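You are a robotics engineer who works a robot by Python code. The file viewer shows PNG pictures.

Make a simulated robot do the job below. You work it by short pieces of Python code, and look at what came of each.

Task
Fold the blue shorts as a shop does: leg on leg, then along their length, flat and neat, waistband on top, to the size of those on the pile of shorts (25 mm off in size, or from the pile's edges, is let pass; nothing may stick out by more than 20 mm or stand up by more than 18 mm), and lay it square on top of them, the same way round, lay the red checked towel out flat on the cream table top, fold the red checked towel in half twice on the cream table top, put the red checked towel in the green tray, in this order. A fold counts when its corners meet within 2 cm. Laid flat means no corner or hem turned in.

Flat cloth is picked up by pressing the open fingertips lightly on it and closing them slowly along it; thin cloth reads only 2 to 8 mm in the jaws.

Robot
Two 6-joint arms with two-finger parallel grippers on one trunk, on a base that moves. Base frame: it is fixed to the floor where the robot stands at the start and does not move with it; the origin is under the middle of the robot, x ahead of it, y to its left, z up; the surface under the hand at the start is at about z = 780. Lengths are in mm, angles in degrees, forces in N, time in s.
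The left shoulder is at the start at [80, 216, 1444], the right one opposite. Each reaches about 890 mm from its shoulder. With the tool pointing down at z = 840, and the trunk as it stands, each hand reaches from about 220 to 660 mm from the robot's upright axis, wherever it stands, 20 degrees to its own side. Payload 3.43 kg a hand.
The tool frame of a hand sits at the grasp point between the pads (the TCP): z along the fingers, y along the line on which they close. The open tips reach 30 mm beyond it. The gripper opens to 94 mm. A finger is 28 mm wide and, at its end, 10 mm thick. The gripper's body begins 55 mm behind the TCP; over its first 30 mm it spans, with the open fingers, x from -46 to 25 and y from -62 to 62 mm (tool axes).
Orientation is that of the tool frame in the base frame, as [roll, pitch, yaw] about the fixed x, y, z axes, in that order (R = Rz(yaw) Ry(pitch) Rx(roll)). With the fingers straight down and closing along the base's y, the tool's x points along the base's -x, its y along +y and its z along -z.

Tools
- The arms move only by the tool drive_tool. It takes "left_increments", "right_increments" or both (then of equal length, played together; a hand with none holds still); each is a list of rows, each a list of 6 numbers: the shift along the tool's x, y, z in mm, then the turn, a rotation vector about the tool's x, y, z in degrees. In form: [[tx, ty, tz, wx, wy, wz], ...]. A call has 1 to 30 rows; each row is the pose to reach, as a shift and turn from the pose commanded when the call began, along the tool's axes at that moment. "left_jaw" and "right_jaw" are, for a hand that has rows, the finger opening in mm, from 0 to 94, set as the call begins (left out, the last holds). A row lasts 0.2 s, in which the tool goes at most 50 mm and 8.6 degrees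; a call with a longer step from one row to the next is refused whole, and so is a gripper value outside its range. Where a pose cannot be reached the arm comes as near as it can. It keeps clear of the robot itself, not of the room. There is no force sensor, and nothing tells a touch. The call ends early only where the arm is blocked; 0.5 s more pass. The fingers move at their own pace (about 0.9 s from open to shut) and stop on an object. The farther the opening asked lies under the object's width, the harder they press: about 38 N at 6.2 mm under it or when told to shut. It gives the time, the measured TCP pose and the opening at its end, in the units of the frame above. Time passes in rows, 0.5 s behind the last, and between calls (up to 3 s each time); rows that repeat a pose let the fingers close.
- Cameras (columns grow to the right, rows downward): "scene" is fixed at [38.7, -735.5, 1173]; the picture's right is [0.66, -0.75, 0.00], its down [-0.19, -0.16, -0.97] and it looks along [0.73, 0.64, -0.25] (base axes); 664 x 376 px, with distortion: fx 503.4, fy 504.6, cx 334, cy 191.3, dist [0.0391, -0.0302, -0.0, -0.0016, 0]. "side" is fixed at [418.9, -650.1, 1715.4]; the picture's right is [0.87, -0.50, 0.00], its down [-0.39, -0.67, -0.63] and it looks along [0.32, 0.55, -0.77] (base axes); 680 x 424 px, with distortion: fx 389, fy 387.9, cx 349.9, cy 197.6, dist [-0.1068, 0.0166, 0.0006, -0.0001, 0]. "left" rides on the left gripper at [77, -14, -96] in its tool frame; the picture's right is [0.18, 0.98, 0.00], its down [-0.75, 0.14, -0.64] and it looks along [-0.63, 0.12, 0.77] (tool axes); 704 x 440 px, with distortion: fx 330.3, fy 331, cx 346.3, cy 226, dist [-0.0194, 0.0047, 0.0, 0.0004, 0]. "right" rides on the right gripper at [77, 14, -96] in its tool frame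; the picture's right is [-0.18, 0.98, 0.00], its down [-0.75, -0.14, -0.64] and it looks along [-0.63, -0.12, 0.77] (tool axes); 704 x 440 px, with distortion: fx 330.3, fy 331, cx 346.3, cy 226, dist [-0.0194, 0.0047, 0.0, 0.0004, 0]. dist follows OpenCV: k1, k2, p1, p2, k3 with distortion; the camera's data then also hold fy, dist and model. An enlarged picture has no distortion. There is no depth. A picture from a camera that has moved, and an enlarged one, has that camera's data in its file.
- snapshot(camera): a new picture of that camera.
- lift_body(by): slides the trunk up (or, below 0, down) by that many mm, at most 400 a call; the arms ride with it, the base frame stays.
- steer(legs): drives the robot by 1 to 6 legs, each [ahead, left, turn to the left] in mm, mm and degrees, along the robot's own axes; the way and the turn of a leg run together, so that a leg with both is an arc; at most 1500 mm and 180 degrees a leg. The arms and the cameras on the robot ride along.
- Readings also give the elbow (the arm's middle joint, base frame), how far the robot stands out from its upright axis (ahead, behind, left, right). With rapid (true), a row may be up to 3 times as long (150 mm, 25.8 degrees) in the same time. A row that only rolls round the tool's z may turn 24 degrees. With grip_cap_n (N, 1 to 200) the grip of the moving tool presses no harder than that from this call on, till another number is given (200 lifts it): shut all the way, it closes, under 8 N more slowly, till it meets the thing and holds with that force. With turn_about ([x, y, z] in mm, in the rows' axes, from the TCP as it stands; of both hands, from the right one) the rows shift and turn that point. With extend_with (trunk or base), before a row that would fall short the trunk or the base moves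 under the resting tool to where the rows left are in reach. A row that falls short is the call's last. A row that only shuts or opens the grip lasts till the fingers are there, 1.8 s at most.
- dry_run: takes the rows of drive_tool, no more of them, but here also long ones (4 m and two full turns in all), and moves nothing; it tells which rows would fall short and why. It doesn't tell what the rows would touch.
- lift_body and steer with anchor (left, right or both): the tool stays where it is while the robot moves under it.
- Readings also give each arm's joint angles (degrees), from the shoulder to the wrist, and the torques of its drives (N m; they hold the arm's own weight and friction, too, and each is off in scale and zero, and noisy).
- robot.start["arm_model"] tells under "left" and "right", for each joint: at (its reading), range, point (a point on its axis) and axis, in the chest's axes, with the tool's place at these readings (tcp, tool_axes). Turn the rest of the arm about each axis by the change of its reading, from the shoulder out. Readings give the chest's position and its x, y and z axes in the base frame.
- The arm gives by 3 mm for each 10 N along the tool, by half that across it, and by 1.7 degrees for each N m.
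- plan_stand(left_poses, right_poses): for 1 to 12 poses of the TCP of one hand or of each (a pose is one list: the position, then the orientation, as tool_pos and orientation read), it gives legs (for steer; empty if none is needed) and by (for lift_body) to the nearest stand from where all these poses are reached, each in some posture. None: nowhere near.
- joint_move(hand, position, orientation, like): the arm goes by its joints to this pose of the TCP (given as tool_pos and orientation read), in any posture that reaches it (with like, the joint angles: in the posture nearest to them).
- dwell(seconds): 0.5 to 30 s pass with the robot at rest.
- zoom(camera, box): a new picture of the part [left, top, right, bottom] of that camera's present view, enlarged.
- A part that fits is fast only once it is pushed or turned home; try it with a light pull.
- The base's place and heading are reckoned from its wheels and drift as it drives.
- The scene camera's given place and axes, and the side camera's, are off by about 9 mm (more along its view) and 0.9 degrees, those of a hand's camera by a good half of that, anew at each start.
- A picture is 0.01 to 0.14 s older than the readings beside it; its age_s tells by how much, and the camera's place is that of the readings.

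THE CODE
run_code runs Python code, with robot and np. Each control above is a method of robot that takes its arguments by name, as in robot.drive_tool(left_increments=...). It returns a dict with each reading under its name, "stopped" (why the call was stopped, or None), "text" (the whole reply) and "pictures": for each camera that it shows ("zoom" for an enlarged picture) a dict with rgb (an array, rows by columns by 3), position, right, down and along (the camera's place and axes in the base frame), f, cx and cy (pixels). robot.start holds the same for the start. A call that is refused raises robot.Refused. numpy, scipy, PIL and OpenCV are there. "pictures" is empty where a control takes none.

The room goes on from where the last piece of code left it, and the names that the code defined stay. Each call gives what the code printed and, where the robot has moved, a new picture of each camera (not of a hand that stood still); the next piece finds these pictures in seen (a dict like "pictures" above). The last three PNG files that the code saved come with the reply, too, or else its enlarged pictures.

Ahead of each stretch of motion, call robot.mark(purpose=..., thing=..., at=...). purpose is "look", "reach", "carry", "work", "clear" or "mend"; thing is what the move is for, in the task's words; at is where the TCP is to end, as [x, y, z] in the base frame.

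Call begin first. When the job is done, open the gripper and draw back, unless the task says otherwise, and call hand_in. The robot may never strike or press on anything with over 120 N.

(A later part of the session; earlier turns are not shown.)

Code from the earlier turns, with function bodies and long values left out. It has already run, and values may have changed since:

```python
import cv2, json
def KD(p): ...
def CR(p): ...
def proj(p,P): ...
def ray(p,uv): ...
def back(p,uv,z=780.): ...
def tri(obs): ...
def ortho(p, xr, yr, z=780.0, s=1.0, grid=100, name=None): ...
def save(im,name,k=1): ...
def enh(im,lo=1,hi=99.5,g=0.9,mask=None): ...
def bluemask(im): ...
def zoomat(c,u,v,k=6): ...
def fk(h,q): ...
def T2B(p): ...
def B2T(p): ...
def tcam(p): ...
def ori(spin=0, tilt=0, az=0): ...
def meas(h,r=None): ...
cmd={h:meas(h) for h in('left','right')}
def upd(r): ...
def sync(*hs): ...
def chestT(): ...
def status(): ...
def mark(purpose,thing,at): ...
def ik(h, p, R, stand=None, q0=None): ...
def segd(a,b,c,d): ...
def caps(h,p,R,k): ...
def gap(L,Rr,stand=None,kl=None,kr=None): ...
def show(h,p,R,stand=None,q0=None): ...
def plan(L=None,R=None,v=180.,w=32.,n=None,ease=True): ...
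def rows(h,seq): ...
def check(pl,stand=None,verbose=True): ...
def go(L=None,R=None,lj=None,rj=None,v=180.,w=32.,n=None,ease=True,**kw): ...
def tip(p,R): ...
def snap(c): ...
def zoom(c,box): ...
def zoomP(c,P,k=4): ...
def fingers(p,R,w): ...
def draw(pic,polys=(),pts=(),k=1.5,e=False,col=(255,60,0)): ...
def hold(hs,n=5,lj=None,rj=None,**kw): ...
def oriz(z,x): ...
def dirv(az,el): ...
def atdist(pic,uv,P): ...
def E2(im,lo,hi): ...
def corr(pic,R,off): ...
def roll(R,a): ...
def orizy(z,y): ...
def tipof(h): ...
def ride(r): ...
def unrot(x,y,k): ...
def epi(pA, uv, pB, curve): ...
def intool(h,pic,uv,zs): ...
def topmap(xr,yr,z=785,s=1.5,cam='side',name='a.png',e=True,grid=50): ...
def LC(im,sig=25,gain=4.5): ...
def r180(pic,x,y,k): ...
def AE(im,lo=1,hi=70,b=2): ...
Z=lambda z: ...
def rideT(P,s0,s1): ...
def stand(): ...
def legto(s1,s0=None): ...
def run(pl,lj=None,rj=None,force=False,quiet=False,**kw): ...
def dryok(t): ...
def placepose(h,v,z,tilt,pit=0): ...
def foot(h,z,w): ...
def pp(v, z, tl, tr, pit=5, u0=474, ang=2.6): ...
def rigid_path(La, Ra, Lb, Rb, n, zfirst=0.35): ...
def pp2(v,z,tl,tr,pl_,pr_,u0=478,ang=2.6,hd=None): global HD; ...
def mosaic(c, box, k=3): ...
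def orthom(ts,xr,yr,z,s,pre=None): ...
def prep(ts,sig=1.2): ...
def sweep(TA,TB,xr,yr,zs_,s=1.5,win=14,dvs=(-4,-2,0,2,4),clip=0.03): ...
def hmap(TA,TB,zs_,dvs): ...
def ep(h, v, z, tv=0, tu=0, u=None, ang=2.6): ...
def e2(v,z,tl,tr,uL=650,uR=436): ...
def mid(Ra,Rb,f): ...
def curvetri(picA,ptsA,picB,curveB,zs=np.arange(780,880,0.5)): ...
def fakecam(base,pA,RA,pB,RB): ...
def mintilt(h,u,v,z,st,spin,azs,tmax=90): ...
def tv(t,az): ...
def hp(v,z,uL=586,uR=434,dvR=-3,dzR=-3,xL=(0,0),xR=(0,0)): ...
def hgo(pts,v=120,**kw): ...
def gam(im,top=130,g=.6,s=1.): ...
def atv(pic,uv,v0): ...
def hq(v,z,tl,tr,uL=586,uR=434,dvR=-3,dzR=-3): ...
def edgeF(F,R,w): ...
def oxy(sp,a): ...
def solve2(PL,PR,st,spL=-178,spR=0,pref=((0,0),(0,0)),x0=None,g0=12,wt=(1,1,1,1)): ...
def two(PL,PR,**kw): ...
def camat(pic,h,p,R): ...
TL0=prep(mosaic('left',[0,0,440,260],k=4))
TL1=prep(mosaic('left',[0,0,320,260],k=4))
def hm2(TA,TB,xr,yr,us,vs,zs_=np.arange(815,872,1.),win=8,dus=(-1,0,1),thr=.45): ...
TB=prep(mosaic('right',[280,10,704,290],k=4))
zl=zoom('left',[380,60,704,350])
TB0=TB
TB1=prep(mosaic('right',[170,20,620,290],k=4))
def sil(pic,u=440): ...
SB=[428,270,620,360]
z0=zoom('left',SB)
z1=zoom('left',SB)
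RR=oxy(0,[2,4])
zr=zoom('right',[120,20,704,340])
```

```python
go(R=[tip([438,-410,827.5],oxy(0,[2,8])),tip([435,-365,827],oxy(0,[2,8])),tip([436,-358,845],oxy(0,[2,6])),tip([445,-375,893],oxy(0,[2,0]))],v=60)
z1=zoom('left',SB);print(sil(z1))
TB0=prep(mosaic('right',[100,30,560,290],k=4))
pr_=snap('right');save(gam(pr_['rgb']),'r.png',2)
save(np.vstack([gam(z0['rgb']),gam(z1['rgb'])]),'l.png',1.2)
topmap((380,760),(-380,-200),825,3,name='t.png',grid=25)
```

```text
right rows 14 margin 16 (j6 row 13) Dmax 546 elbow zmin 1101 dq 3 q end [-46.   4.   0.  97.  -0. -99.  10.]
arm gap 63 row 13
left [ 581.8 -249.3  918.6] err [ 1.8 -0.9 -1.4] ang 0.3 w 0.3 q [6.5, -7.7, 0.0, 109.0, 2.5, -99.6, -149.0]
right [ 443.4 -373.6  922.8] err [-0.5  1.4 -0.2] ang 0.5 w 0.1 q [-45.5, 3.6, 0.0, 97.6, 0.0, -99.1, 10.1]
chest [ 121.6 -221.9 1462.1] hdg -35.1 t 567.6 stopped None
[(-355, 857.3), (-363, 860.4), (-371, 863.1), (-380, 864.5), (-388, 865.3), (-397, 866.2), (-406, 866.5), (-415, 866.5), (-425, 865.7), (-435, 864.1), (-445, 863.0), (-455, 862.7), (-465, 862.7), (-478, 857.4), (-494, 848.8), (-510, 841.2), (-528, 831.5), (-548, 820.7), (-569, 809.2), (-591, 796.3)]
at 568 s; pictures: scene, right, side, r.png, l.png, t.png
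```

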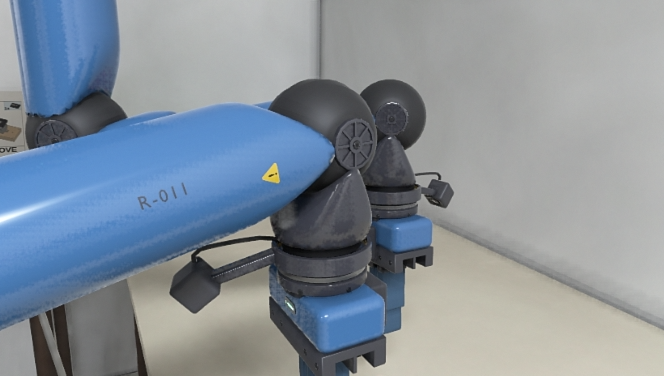

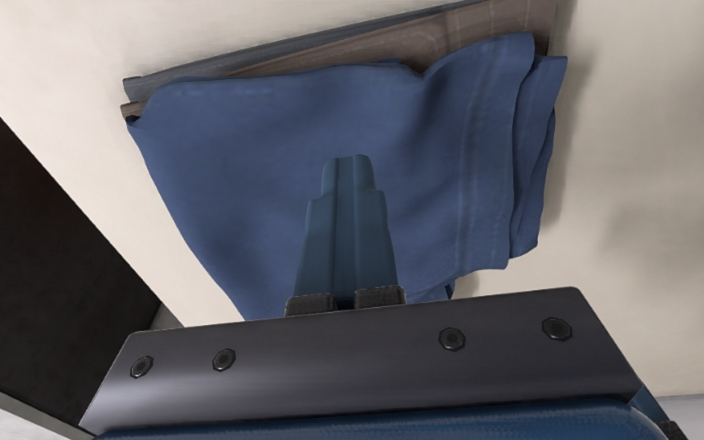

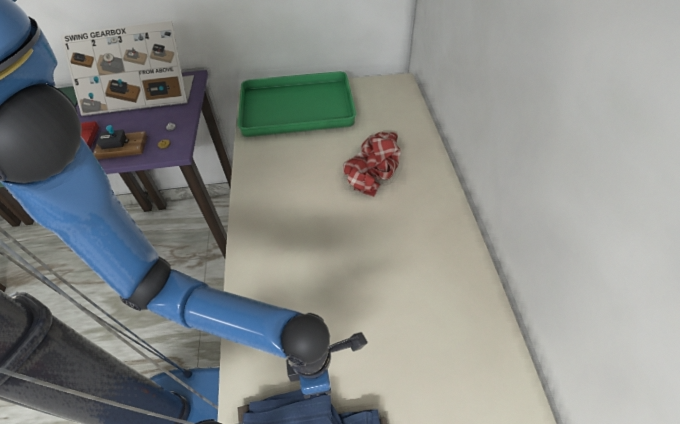

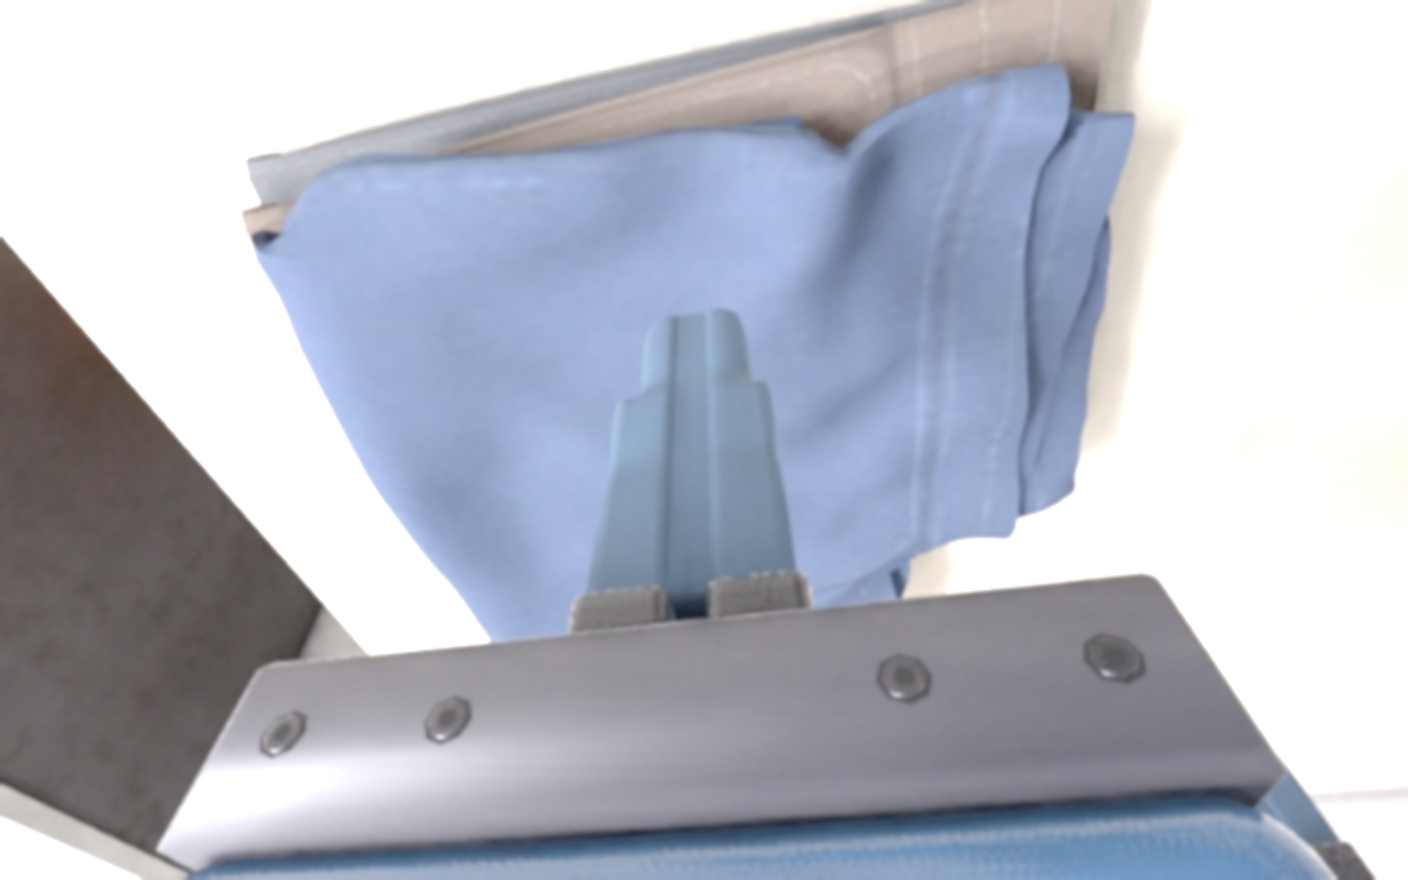

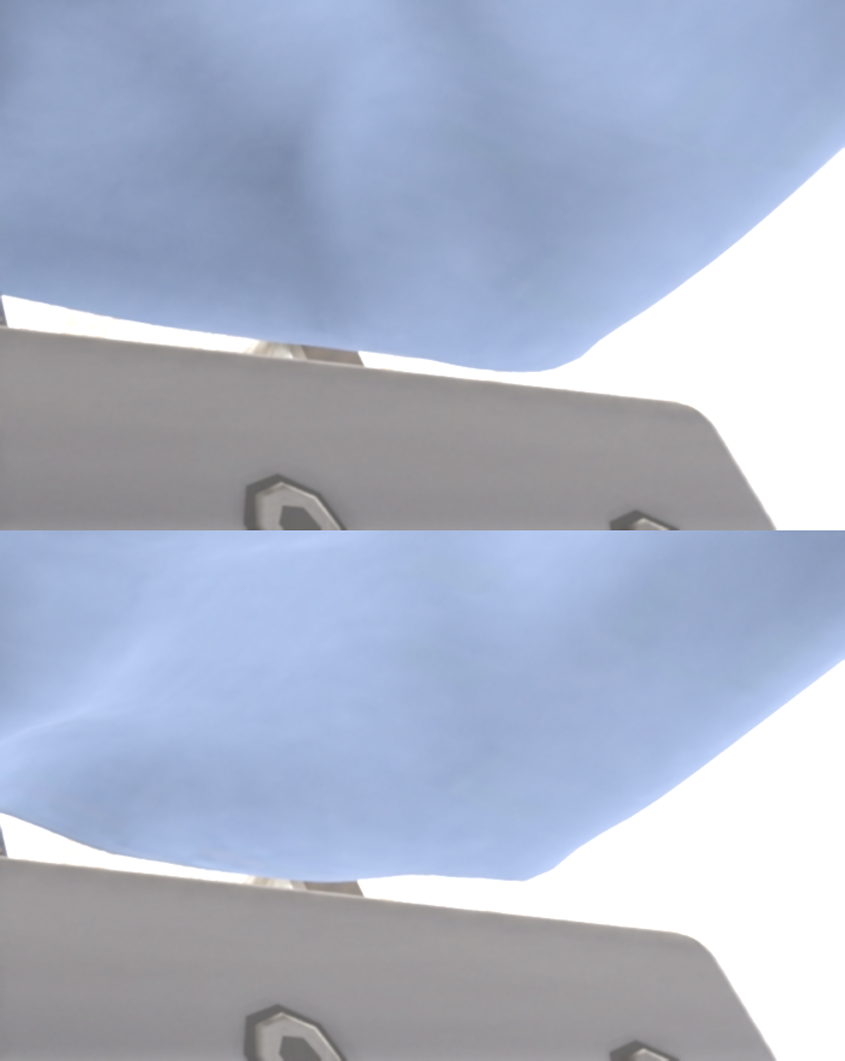

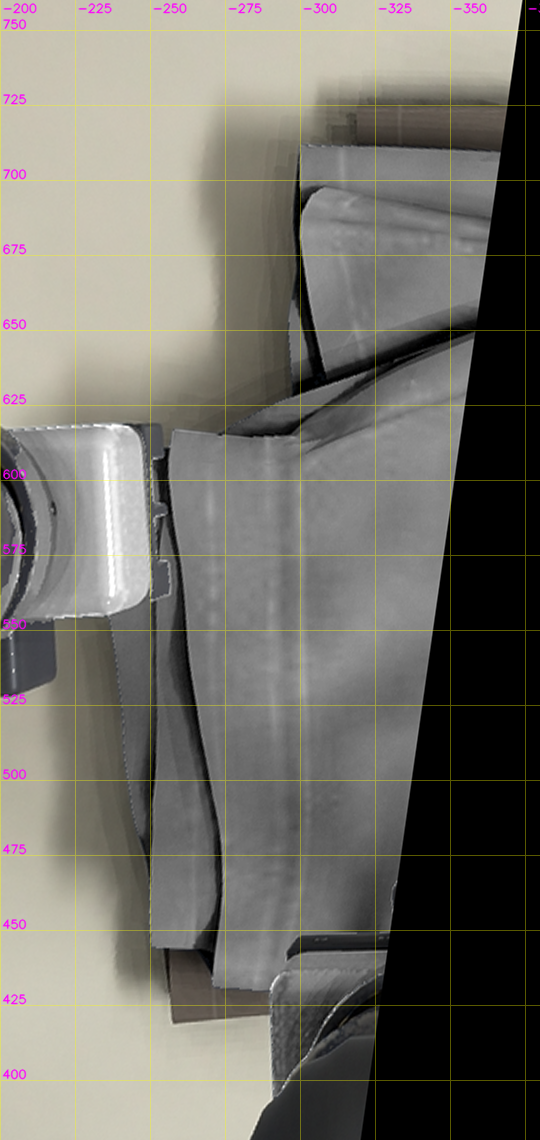

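```python
s_=stand();lg=legto((s_[0],s_[1]+70,s_[2],s_[3]));mark('reach','blue shorts',cmd['right'][0]+[0,70,0])
ride(robot.steer(legs=[lg]));sync();status()
TB1=prep(mosaic('right',[0,40,470,290],k=4))
hm2(TB0,TB1,(395,600),(-540,-230),list(range(580,500,-25))+list(range(500,409,-10)),range(-270,-511,-20),dus=(-3,-2,-1,0,1,2,3),zs_=np.arange(815,880,1.),win=8)
pr_=snap('right');save(enh(pr_['rgb']),'r.png',2)
```

```text
left [ 581.5 -178.8  919.8] err [0. 0. 0.] ang 0.0 w 0.3 q [6.8, -7.6, 0.0, 108.9, 2.8, -99.7, -149.2]
right [ 442.6 -305.2  924.1] err [0. 0. 0.] ang 0.0 w 0.1 q [-45.6, 3.8, 0.0, 97.3, -0.2, -99.3, 10.1]
chest [ 121.2 -151.1 1462.3] hdg -35.2 t 569.4 stopped None
[0.369, 0.309, 0.257, 0.231, 0.221, 0.22, 0.222]
       -270    -290    -310    -330    -350    -370    -390    -410    -430    -450    -470    -490    -510
580 834(85)       .       .       .       .       .       .       .       .       . 831(77)       .       .
555 830(73)       .       .       .       .       .       .       .       . 828(55) 828(56)       . 833(66)
530 833(56)       .       .       .       .       .       .       . 833(57) 830(72) 834(70) 840(71) 839(87)
505 830(67) 815(48)       .       . 851(58)       .       .       . 834(78) 832(66) 838(69) 843(65) 837(83)
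500 828(71) 815(64)       .       . 855(59)       .       .       . 834(76) 834(64) 839(72) 843(60) 835(82)
490 828(76) 815(57)       .       . 836(47)       .       .       . 832(74) 836(68) 840(67) 844(50) 835(83)
480 828(78)       .       .       . 839(52)       .       . 832(67) 833(74) 837(75) 842(68) 842(59) 836(81)
470 829(79) 828(61)       .       . 843(60)       .       . 833(69) 834(74) 838(69) 842(66) 843(69) 835(70)
460 829(80) 829(86) 829(75) 834(77) 843(72)       .       . 834(69) 835(74) 840(72) 846(70) 842(68) 833(63)
450 829(77) 829(91) 829(80) 840(73) 842(72) 837(73) 834(70) 835(71) 838(68) 842(73) 845(68) 842(69) 830(58)
440 831(56) 830(88) 830(65) 842(74) 842(66) 835(77) 836(77) 839(77) 842(75) 844(74) 845(79) 841(57) 827(51)
430 839(64) 832(77) 834(64) 843(81) 843(68) 836(84) 839(77) 842(86) 843(86) 845(77) 845(76) 840(71)       .
420       . 833(76) 834(75) 846(81) 839(70) 836(94) 842(87) 842(87) 843(87) 841(79) 841(52) 840(79)       .
410       . 879(58)       .       .       . 850(70) 845(65) 844(72) 842(77) 840(80) 837(71)       .       .
at 569 s; pictures: scene, right, left, side, r.png
```

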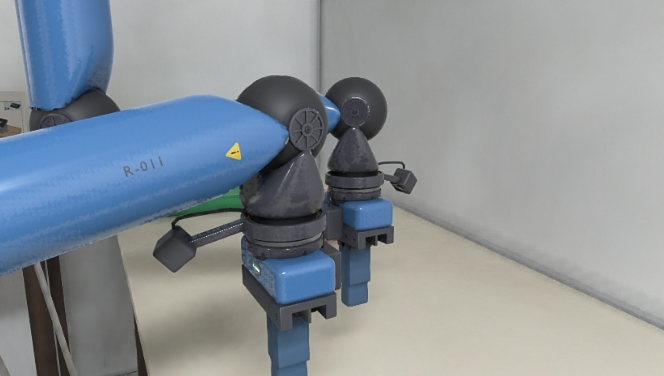

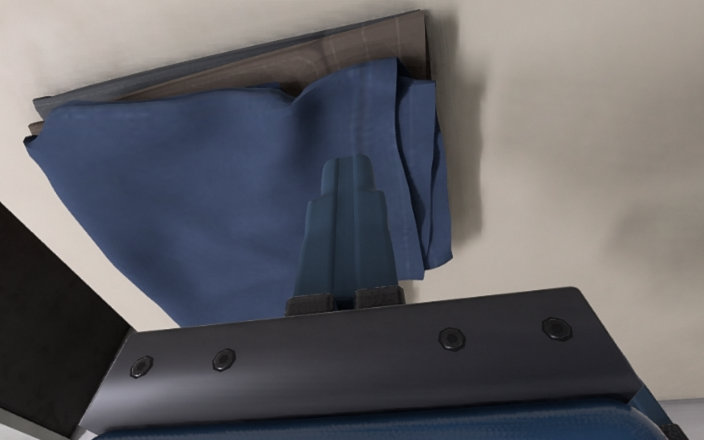

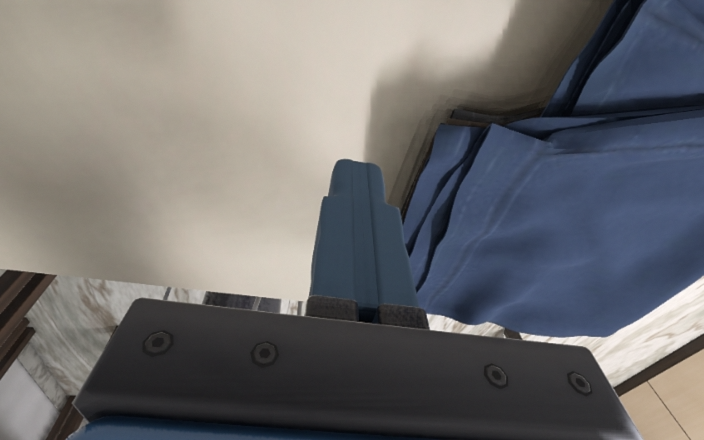

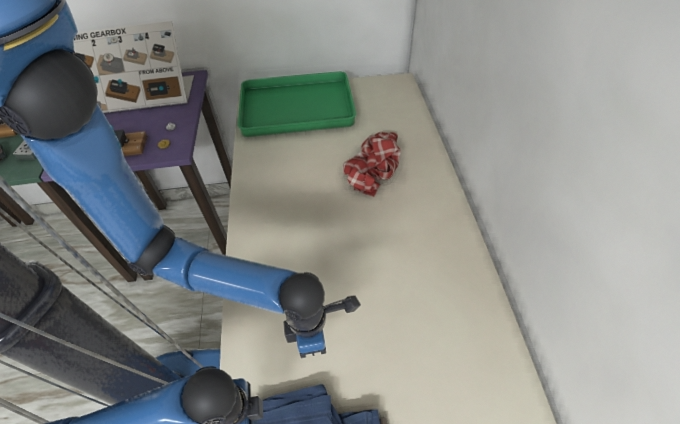

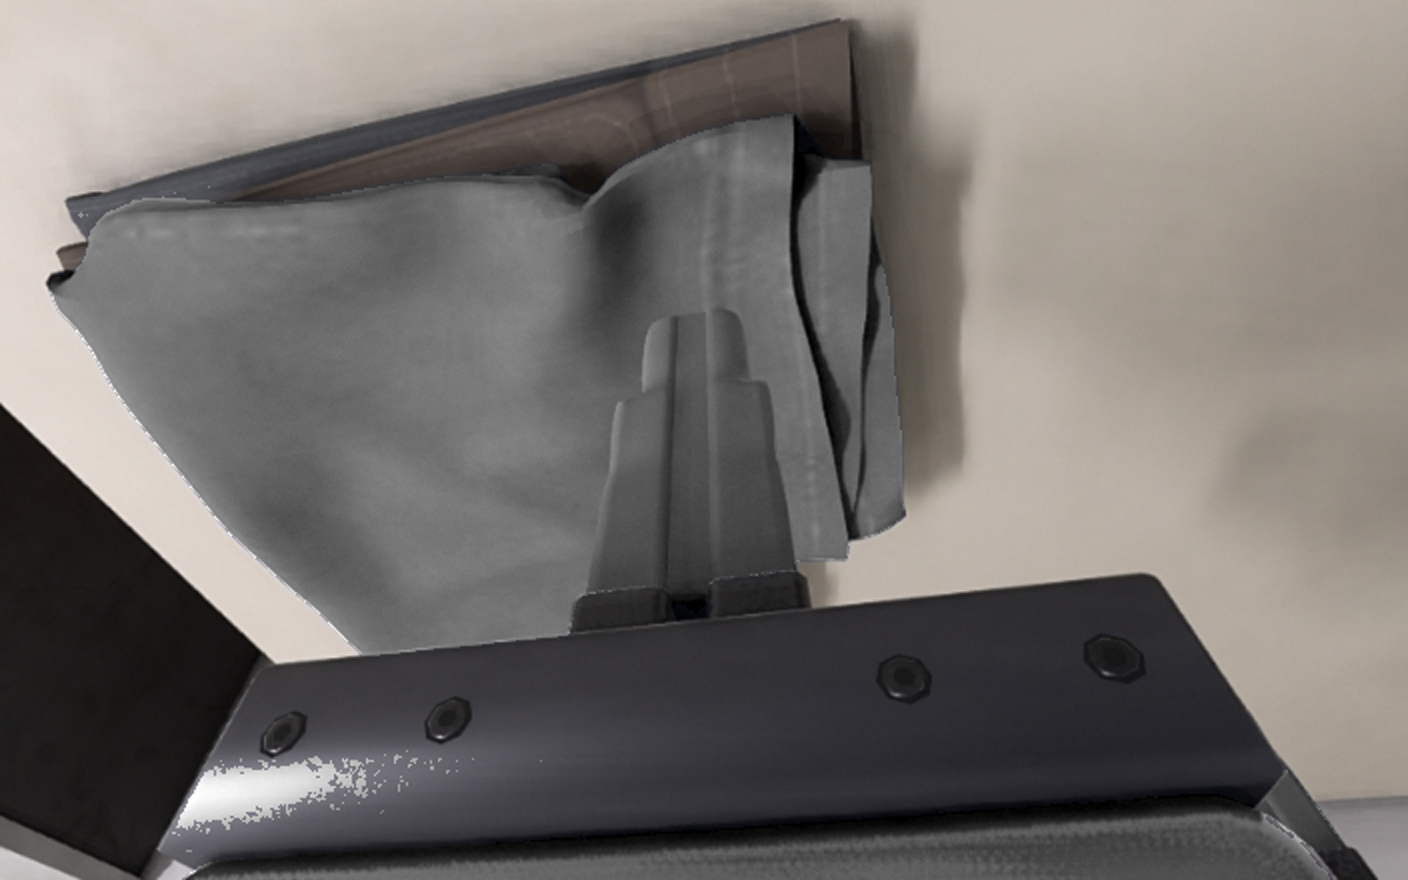

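```python
hm2(TL0,TL1,(560,700),(-540,-280),range(680,569,-10),range(-310,-511,-20),dus=(-3,-2,-1,0,1,2,3),zs_=np.arange(812,870,1.),win=8)
zz=topmap((380,760),(-380,-200),820,3,name='t.png',grid=25)
for x,z in(((48,282),828),((58,252),808),((870,163),820),((858,160),811),((848,25),811),((795,116),835),((905,515),818),((848,558),830),((140,200),838),((400,193),838)):
    print(x,np.round(back(pr_,np.array(x)/2,z)[:2]))
```

```text
[0.129, 0.139, 0.159, 0.211, 0.251, 0.229, 0.175]
       -310    -330    -350    -370    -390    -410    -430    -450    -470    -490    -510
680       .       .       .       .       .       .       .       .       .       .       .
670       .       .       .       .       .       .       .       .       .       .       .
660       .       .       .       .       .       .       .       .       . 822(52)       .
650       .       .       .       . 836(87)       . 830(65) 840(52)       . 867(51)       .
640       .       .       . 829(93) 838(84) 849(73) 850(71)       .       . 847(81)       .
630       .       . 820(85) 819(75) 827(51) 849(71)       . 847(62) 845(47) 847(64)       .
620       .       . 812(49) 845(87) 846(72) 837(51) 843(53) 842(48) 841(72) 846(68)       .
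610       .       .       . 843(83) 842(76) 836(63) 839(46) 837(70) 839(81) 844(65)       .
600       .       . 842(85) 841(68) 838(69) 833(68) 834(64) 835(81) 839(65) 845(68)       .
590       .       . 838(74) 834(82) 833(74) 832(74) 833(78) 834(66) 839(46) 845(76)       .
580       .       . 835(74) 830(82) 832(62) 831(79) 833(83) 834(76)       . 869(51)       .
570       .       . 835(66) 834(72) 832(73) 833(78) 834(82) 833(78)       .       .       .
(48, 282) [ 421. -507.]
(58, 252) [ 418. -518.]
(870, 163) [ 435. -251.]
(858, 160) [ 437. -253.]
(848, 25) [ 401. -255.]
(795, 116) [ 414. -273.]
(905, 515) [ 591. -236.]
(848, 558) [ 601. -263.]
(140, 200) [ 401. -451.]
(400, 193) [ 413. -380.]
at 569 s; pictures: t.png
```

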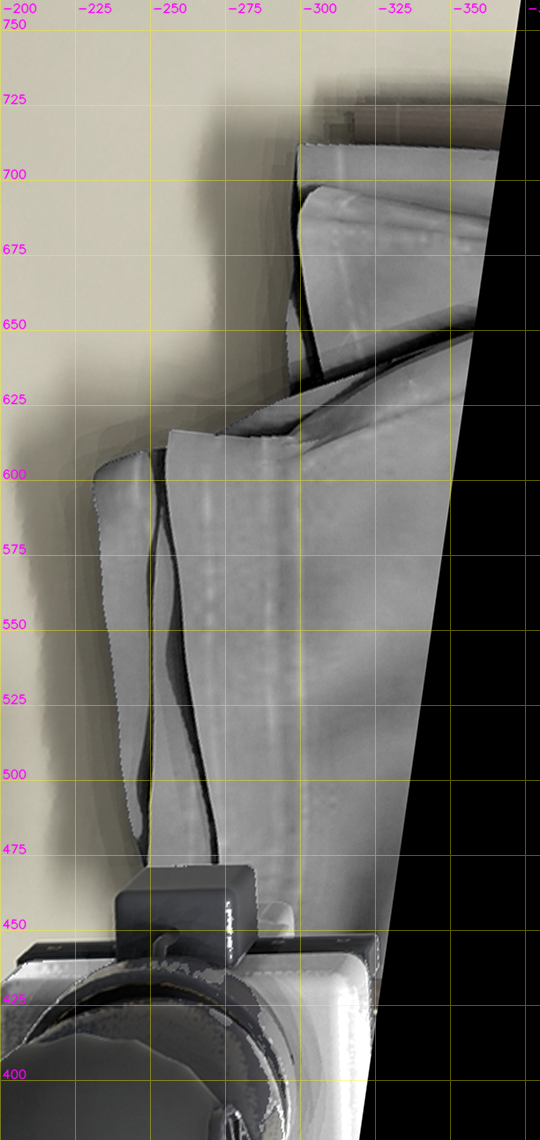

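```python
RL=oxy(-178,[3,-12]);mark('work','blue shorts',tip([598,-295,824],RL)[0])
go(L=[tip([630,-330,895],oxy(-178,[0,-6])),tip([648,-470,878],RL),tip([649,-486,850],RL),tip([649,-484,829],RL)],v=160,w=25)
zl=zoom('left',[0,0,560,320]);save(gam(zl['rgb']),'l0.png',1.9)
```

```text
left rows 12 margin 15 (j6 row 0) Dmax 664 elbow zmin 1098 dq 11 q end [ -17.   34.    0.   40.    6.  -63. -128.]
arm gap -24 row 10
Traceback (most recent call last):
  File "code281", line 2, in <module>
    go(L=[tip([630,-330,895],oxy(-178,[0,-6])),tip([648,-470,878],RL),tip([649,-486,850],RL),tip([649,-484,829],RL)],v=160,w=25)
    ~~^^^^^^^^^^^^^^^^^^^^^^^^^^^^^^^^^^^^^^^^^^^^^^^^^^^^^^^^^^^^^^^^^^^^^^^^^^^^^^^^^^^^^^^^^^^^^^^^^^^^^^^^^^^^^^^^^^^^^^^^^^
  File "code10", line 106, in go
    return run(plan(L,R,v,w,n,ease),lj,rj,**kw)
  File "code121", line 3, in run
    if not ok and not force: raise RuntimeError('plan fails check')
                             ^^^^^^^^^^^^^^^^^^^^^^^^^^^^^^^^^^^^^^
RuntimeError: plan fails check
at 569 s; pictures: none, as the robot has not moved
```

```python
RR=oxy(0,[6,0])
go(L=[tip([630,-330,895],oxy(-178,[0,-6])),tip([648,-470,878],RL),tip([649,-486,850],RL),tip([649,-484,829],RL)],R=[tip([425,-410,895],RR),tip([415,-470,895],RR),tip([415,-475,895],RR),tip([415,-476,895],RR)],v=160,w=25)
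zl=zoom('left',[0,0,560,320]);save(gam(zl['rgb']),'l0.png',1.9)
```

```text
left rows 12 margin 15 (j6 row 0) Dmax 664 elbow zmin 1098 dq 11 q end [ -17.   34.    0.   40.    6.  -63. -128.]
right rows 12 margin 16 (j6 row 0) Dmax 501 elbow zmin 1099 dq 4 q end [-18.  -2.   0. 104.   2. -96. -17.]
arm gap 75 row 0
left [ 648.5 -477.6  857.2] err [ 1.1  0.1 -1.1] ang 0.3 w 0.3 q [-16.5, 33.5, 0.0, 40.5, 5.8, -62.7, -128.4]
right [ 411.6 -476.7  923.9] err [-0.3 -0.7 -0.9] ang 0.3 w 0.1 q [-17.9, -1.8, 0.0, 103.6, 1.8, -96.3, -17.1]
chest [ 122.4 -152.7 1462.6] hdg -35.2 t 572.6 stopped None
at 573 s; pictures: scene, right, left, side, l0.png
```

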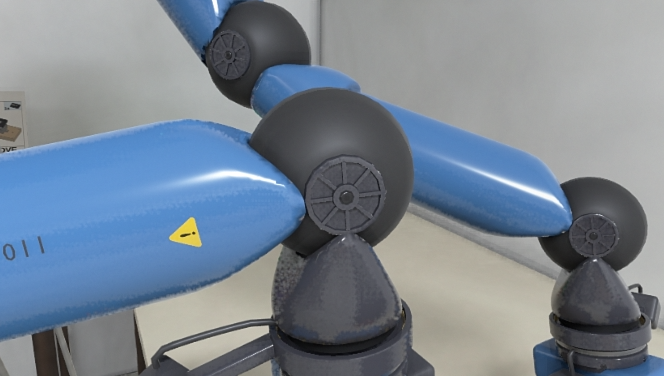

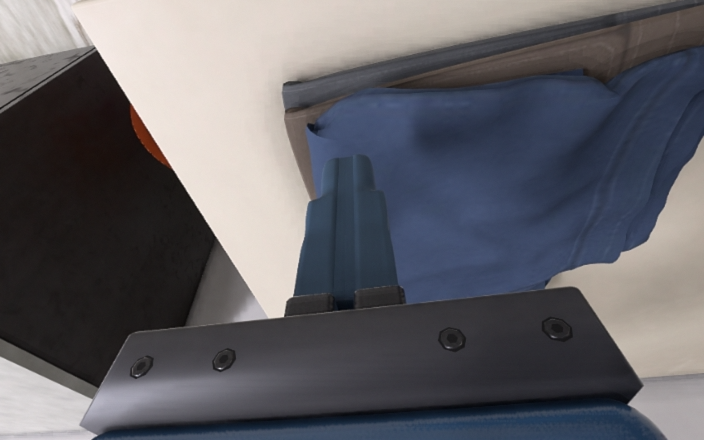

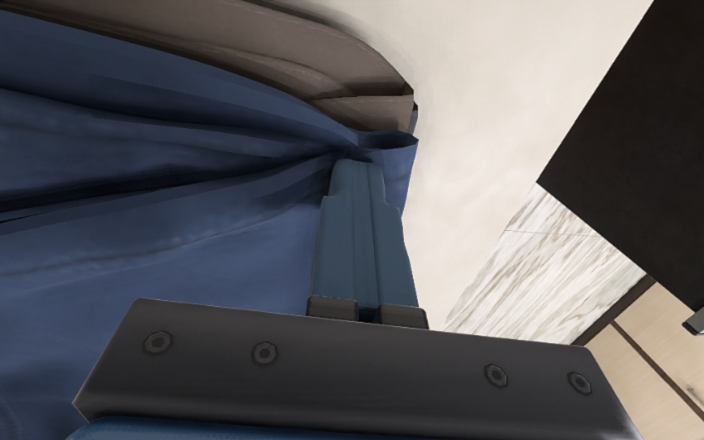

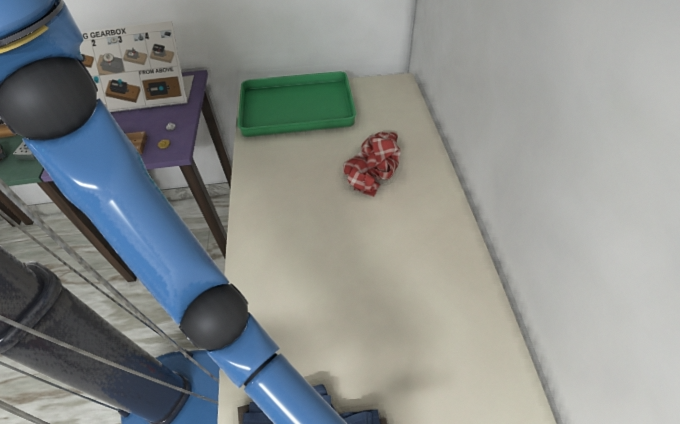

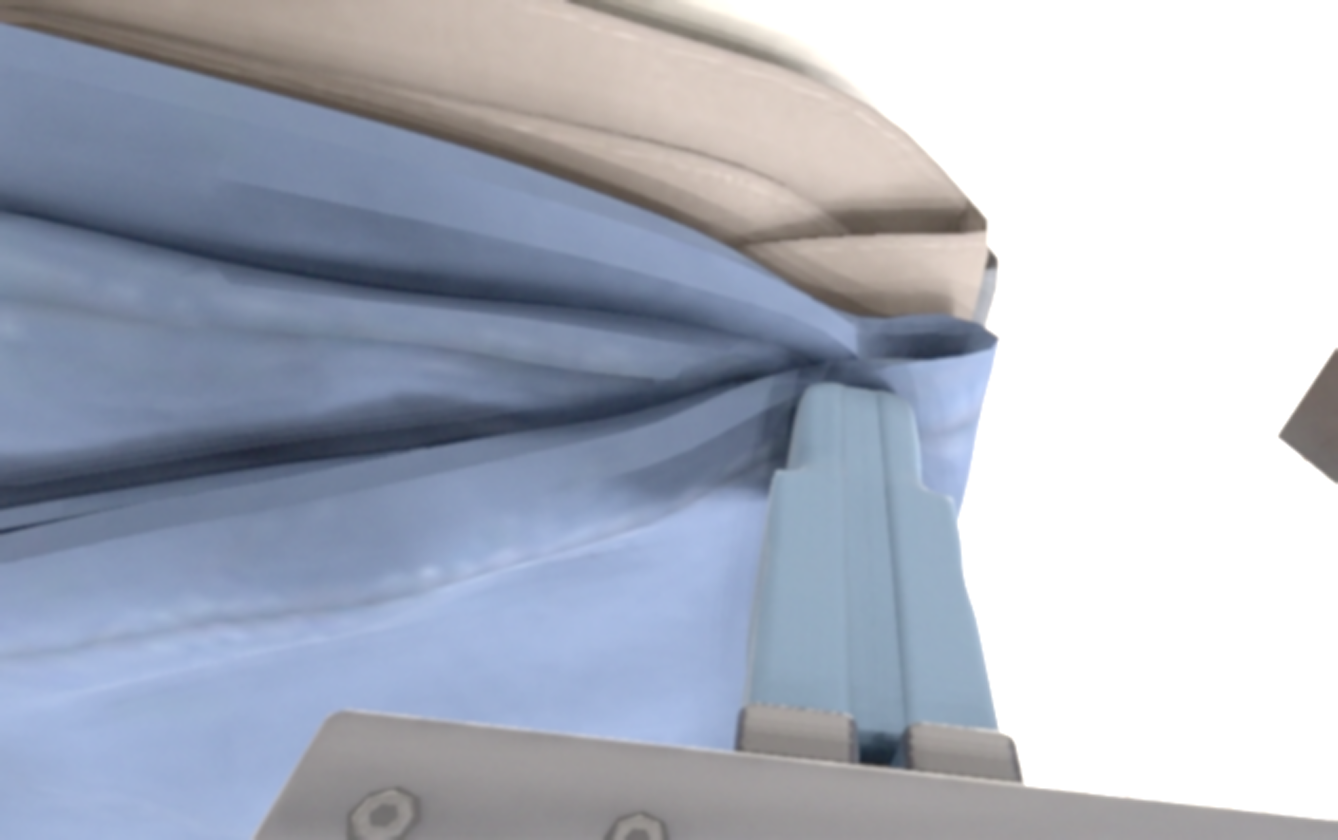

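```python
go(L=[tip([638,-430,829],RL),tip([621,-372,829],RL),tip([603,-325,828],RL),tip([597,-305,830],RL),tip([600,-305,850],oxy(-178,[2,-8])),tip([615,-345,895],oxy(-178,[0,-3]))],v=65)
TL0=prep(mosaic('left',[150,0,660,290],k=4))
topmap((380,760),(-380,-200),820,3,name='t.png',grid=25)
pl_=snap('left');save(gam(pl_['rgb']),'l.png',2)
```

```text
left rows 22 margin 18 (j6 row 21) Dmax 658 elbow zmin 1101 dq 5 q end [ -10.   12.    0.   86.    2.  -97. -132.]
arm gap 118 row 0
left [ 614.9 -342.5  924.7] err [-0.1  0.9 -0.3] ang 0.3 w 0.3 q [-10.4, 12.3, 0.0, 86.6, 2.1, -96.6, -131.8]
right [ 411.5 -476.6  924. ] err [-0.4 -0.6 -0.8] ang 0.3 w 0.1 q [-17.9, -1.8, 0.0, 103.6, 1.8, -96.3, -17.1]
chest [ 122.4 -152.3 1462.6] hdg -35.2 t 577.5 stopped None
at 577 s; pictures: scene, left, side, t.png, l.png
```

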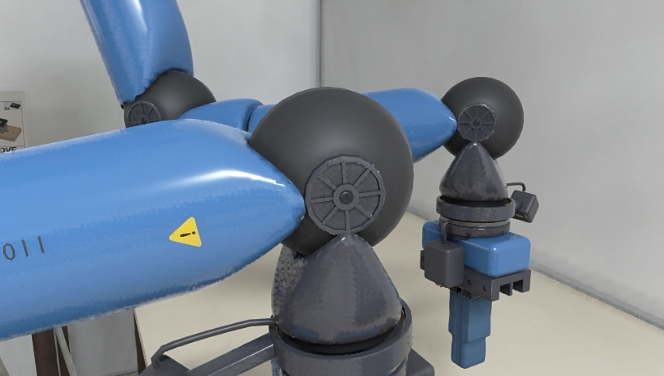

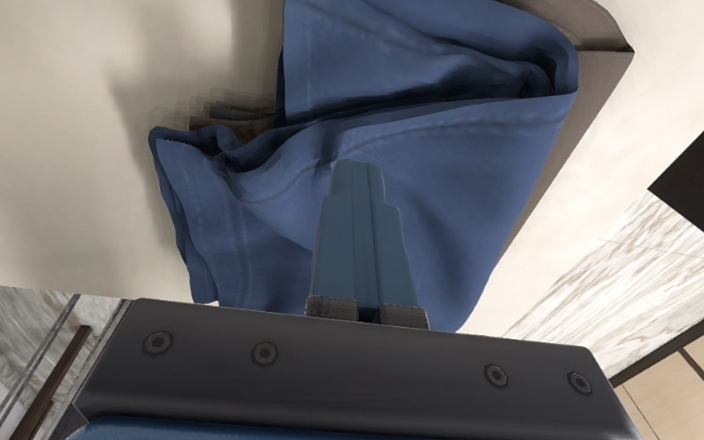

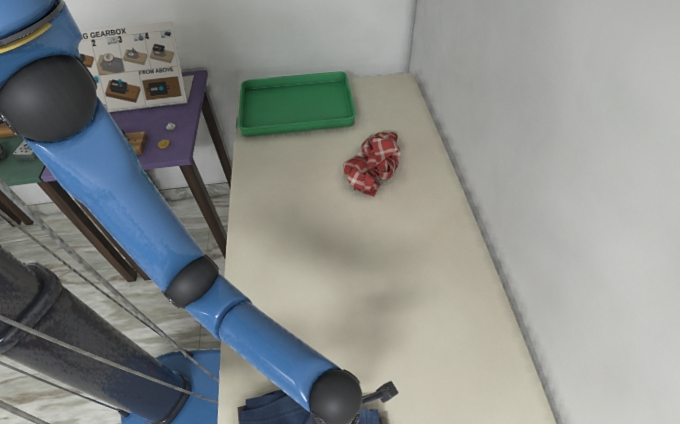

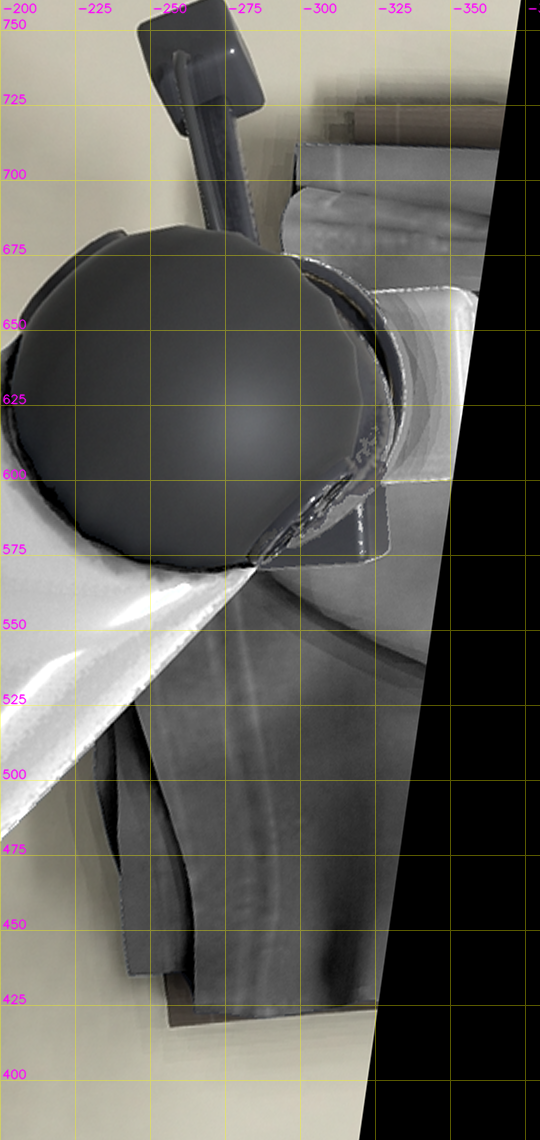

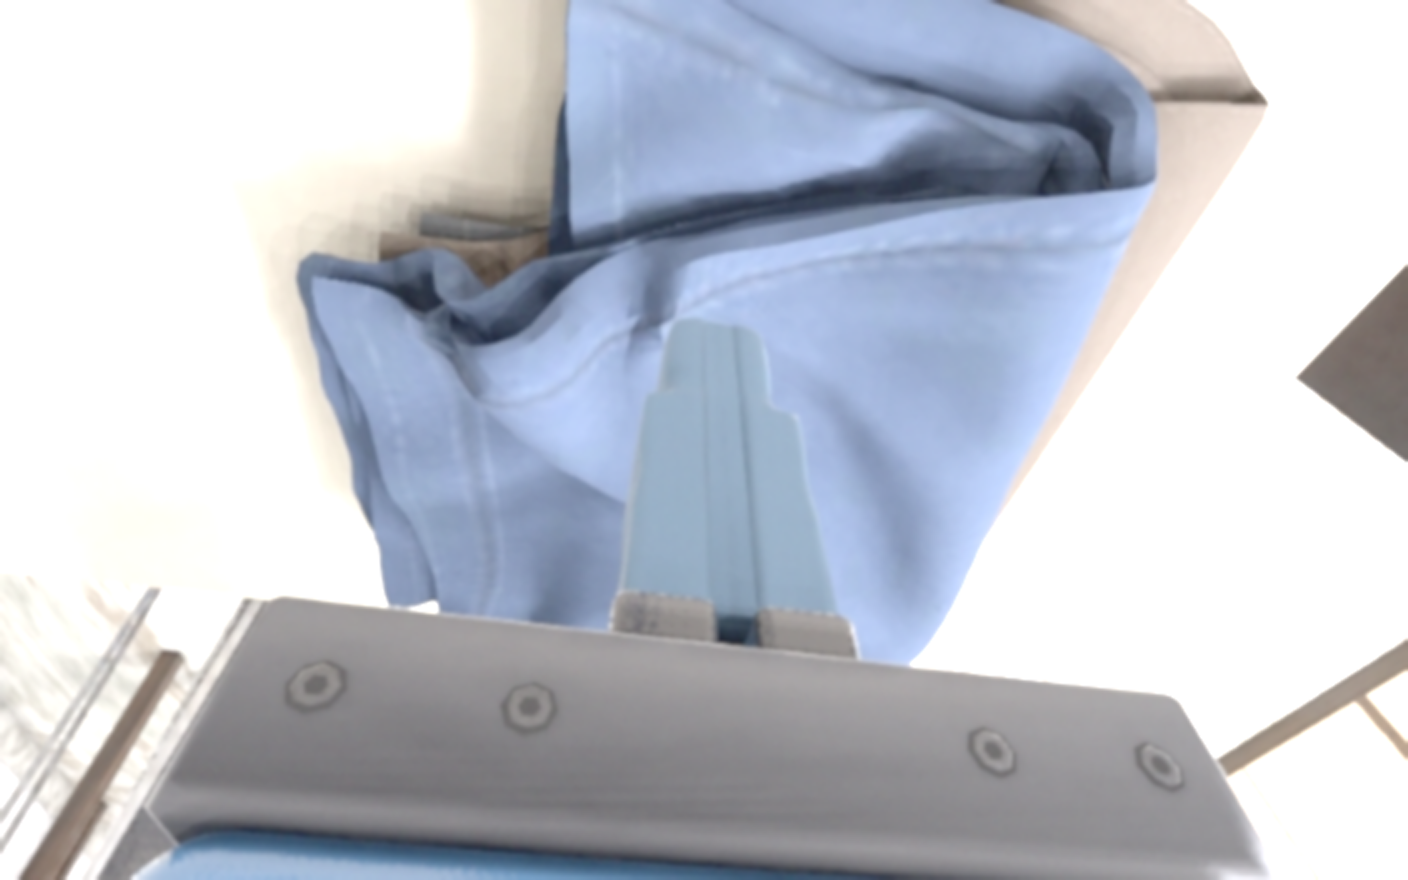

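```python
zl=zoom('left',[130,60,370,230]);save(gam(zl['rgb'],top=110),'l.png',1.9)
zl2=zoom('left',[340,0,640,187]);save(gam(zl2['rgb'],top=110),'l2.png',1.9)
pr_=snap('right');save(enh(zoom('right',[270,20,704,320])['rgb']),'r.png',1.9)
for x,z in(((305,262),818),((315,280),828),((382,237),811),((440,255),828),((550,258),828),((640,248),840),((800,228),842),((1000,205),845),((1150,188),842),((1155,100),820),((1265,100),808),((1050,170),835),((900,120),830)):
    print(x,np.round(back(pl_,np.array(x)/2,z)[:2]))
```

```text
(305, 262) [ 579. -234.]
(315, 280) [ 579. -240.]
(382, 237) [ 588. -255.]
(440, 255) [ 594. -277.]
(550, 258) [ 600. -309.]
(640, 248) [ 613. -334.]
(800, 228) [ 629. -377.]
(1000, 205) [ 647. -427.]
(1150, 188) [ 660. -469.]
(1155, 100) [ 678. -472.]
(1265, 100) [ 685. -515.]
(1050, 170) [ 657. -443.]
(900, 120) [ 659. -397.]
at 577 s; pictures: l.png, l2.png, r.png
```

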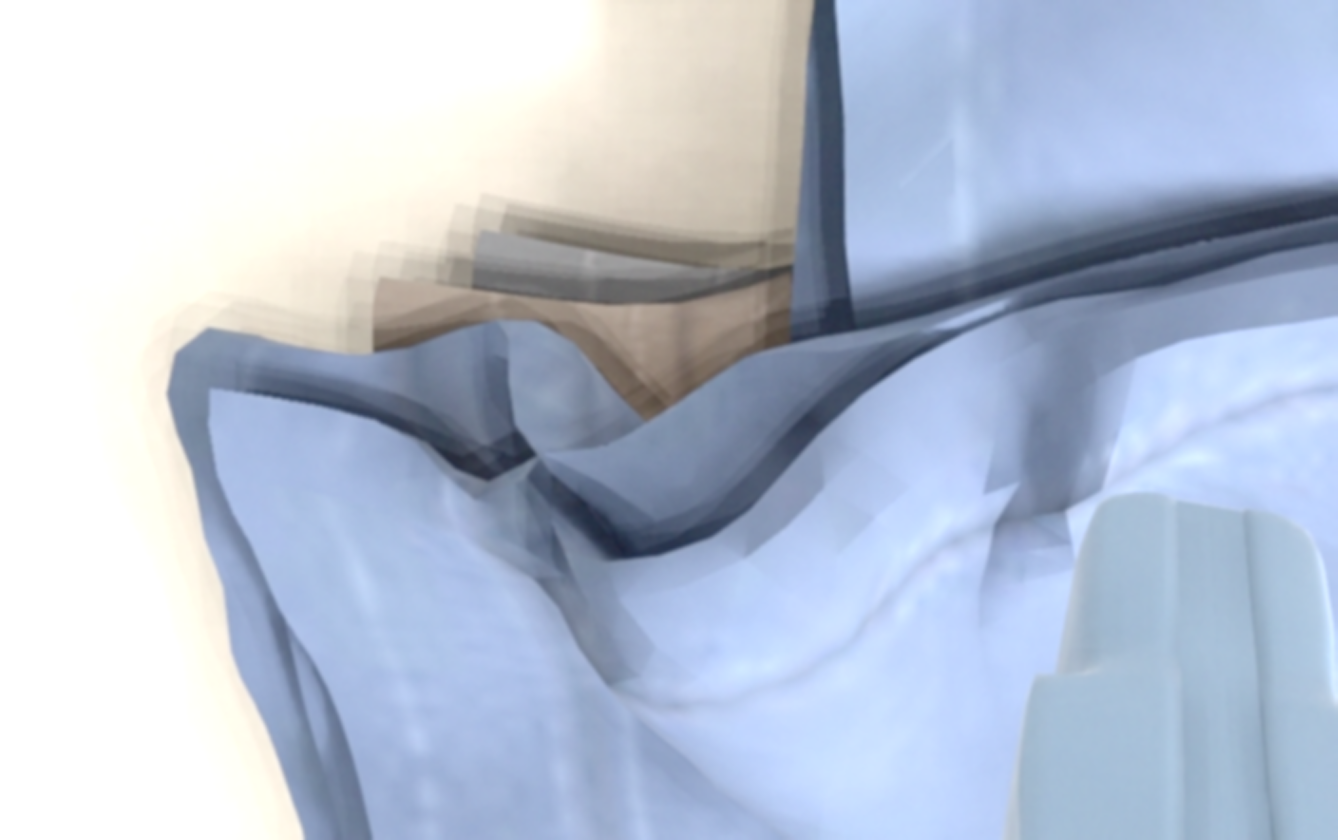

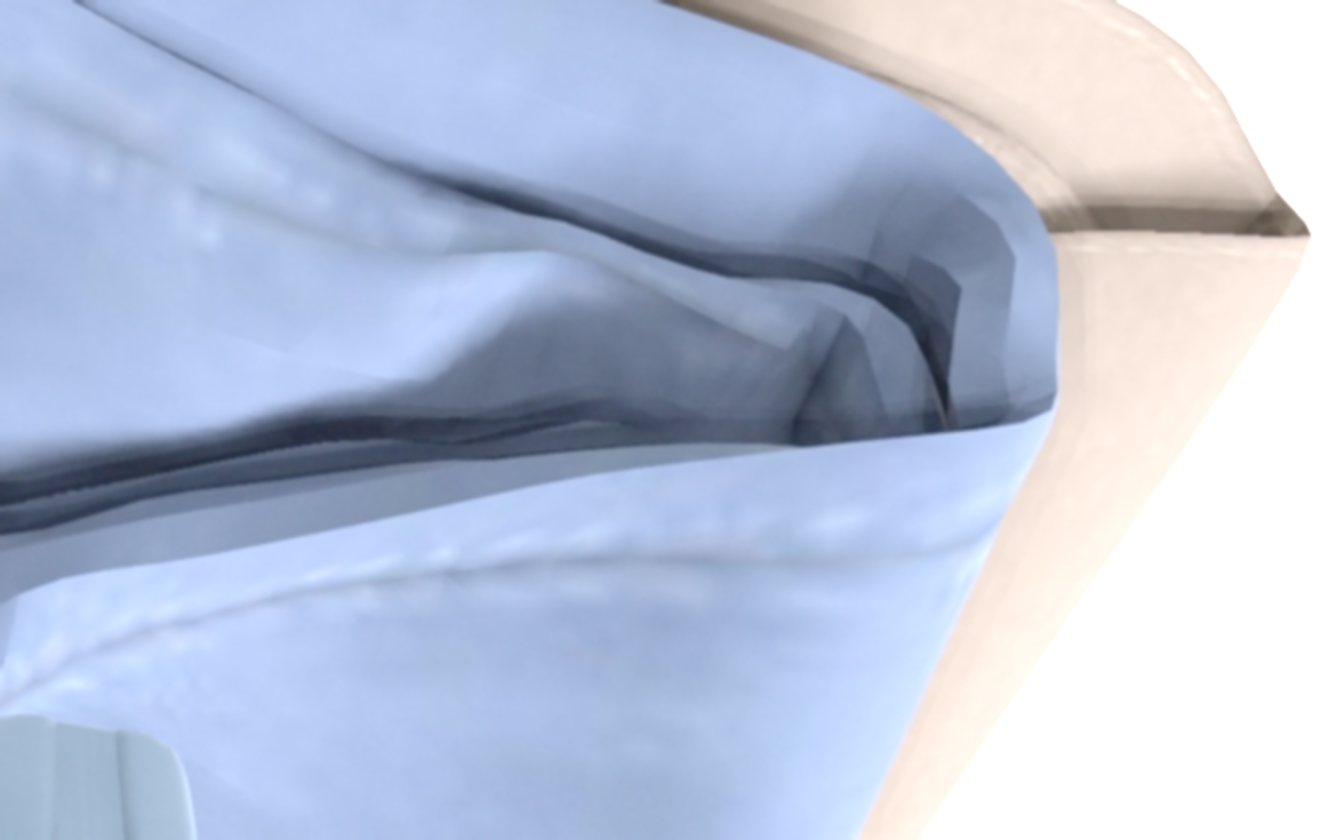

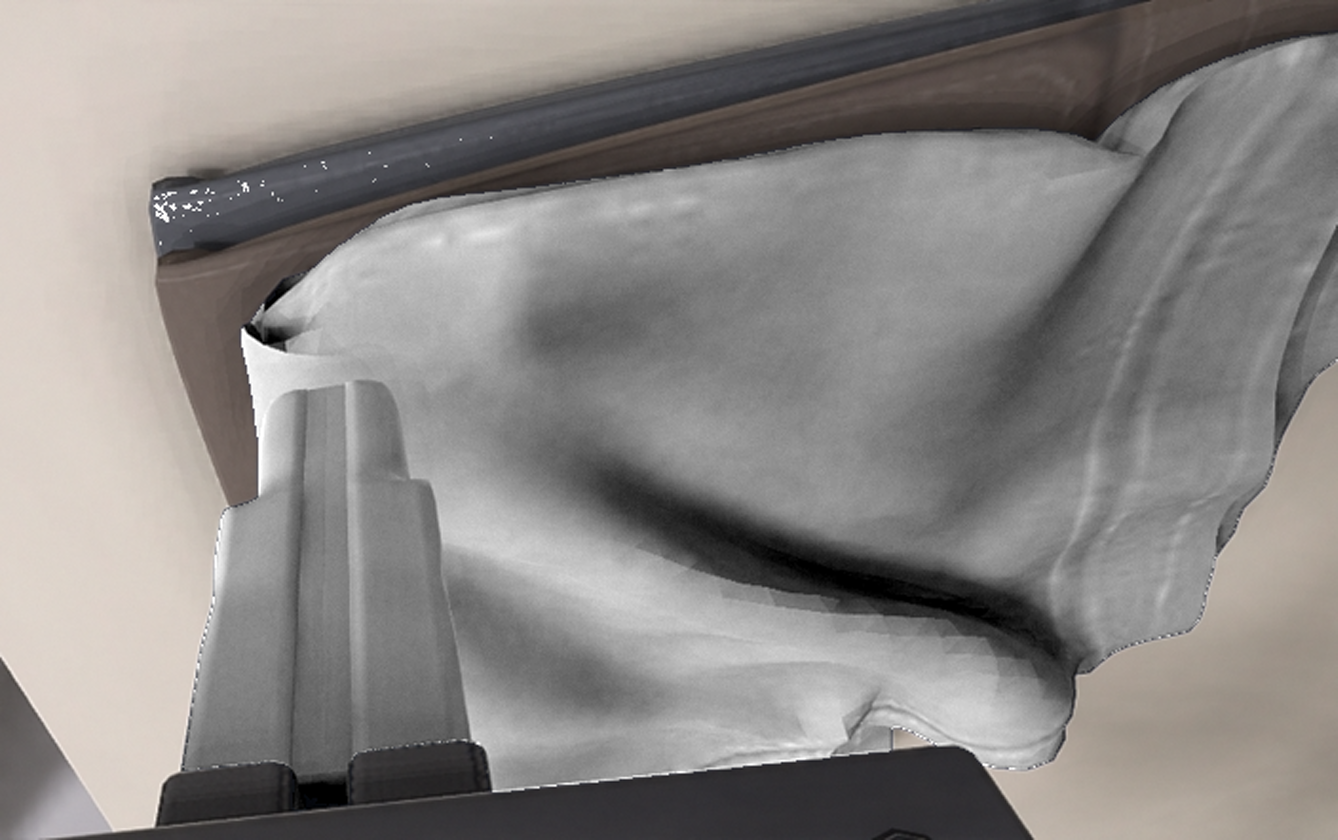

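```python
for st in ((122,-20,1462,-35),(100,0,1462,-35),(100,-40,1462,-25),(90,-60,1462,-20)):
    print(st)
    x,c,kl,kr,g=solve2((568,-255,822),(458,-270,822),st,pref=((0,-38),(0,-25)),wt=(1,8,1,8),x0=[-5,-38,5,-25.]);print('  ',np.round(x),round(c,1),'L',np.round(kl['q']),round(kl['D']),'R',np.round(kr['q']),round(kr['D']),round(g))
    x,c,kl,kr,g=solve2((575,-380,980),(455,-385,980),st,pref=((0,-10),(0,-10)));print('  ',np.round(x),round(c,1),'L',np.round(kl['q']),round(kl['D']),'R',np.round(kr['q']),round(kr['D']),round(g))
```

```text
(122, -20, 1462, -35)
   [  0. -38.   0. -25.] 0.0 L [  -6.   -1.    0.   81.   33.  -58. -150.] 567 R [-45.   8.   0.  75. -25. -88.  12.] 586 14
   [ -0. -10.   3. -11.] 0.1 L [ -24.   29.    0.   77.    5.  -97. -117.] 580 R [ -20.    8.    0.  107.  -10. -109.  -18.] 465 13
(100, 0, 1462, -35)
   [  0. -38.   0. -25.] 0.0 L [  -6.    4.    0.   75.   34.  -57. -150.] 586 R [-42.  12.   0.  70. -25. -86.  10.] 599 15
   [ -1. -11.   2. -10.] 0.0 L [ -23.   33.    0.   69.    6.  -93. -119.] 603 R [ -18.   13.    0.  100.   -9. -109.  -20.] 493 12
(100, -40, 1462, -25)
   [ -0. -38.   0. -25.] 0.0 L [ -12.    7.    0.   72.   35.  -59. -154.] 595 R [-40.   6.   0.  77. -24. -90.  16.] 578 13
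   [ -0. -10.   5. -11.] 0.2 L [ -31.   35.    0.   66.    6.  -93. -121.] 610 R [ -14.    4.    0.  112.  -10. -109.  -15.] 441 13
(90, -60, 1462, -20)
   [ -1. -38.   1. -25.] 0.0 L [ -14.   10.    0.   67.   37.  -60. -158.] 607 R [-38.   5.   0.  79. -24. -91.  19.] 574 12
   [ -0. -10.   6. -11.] 0.3 L [ -33.   37.    0.   63.    6.  -92. -124.] 620 R [ -12.    1.    0.  115.  -10. -109.  -13.] 427 13
at 577 s; pictures: none, as the robot has not moved
```

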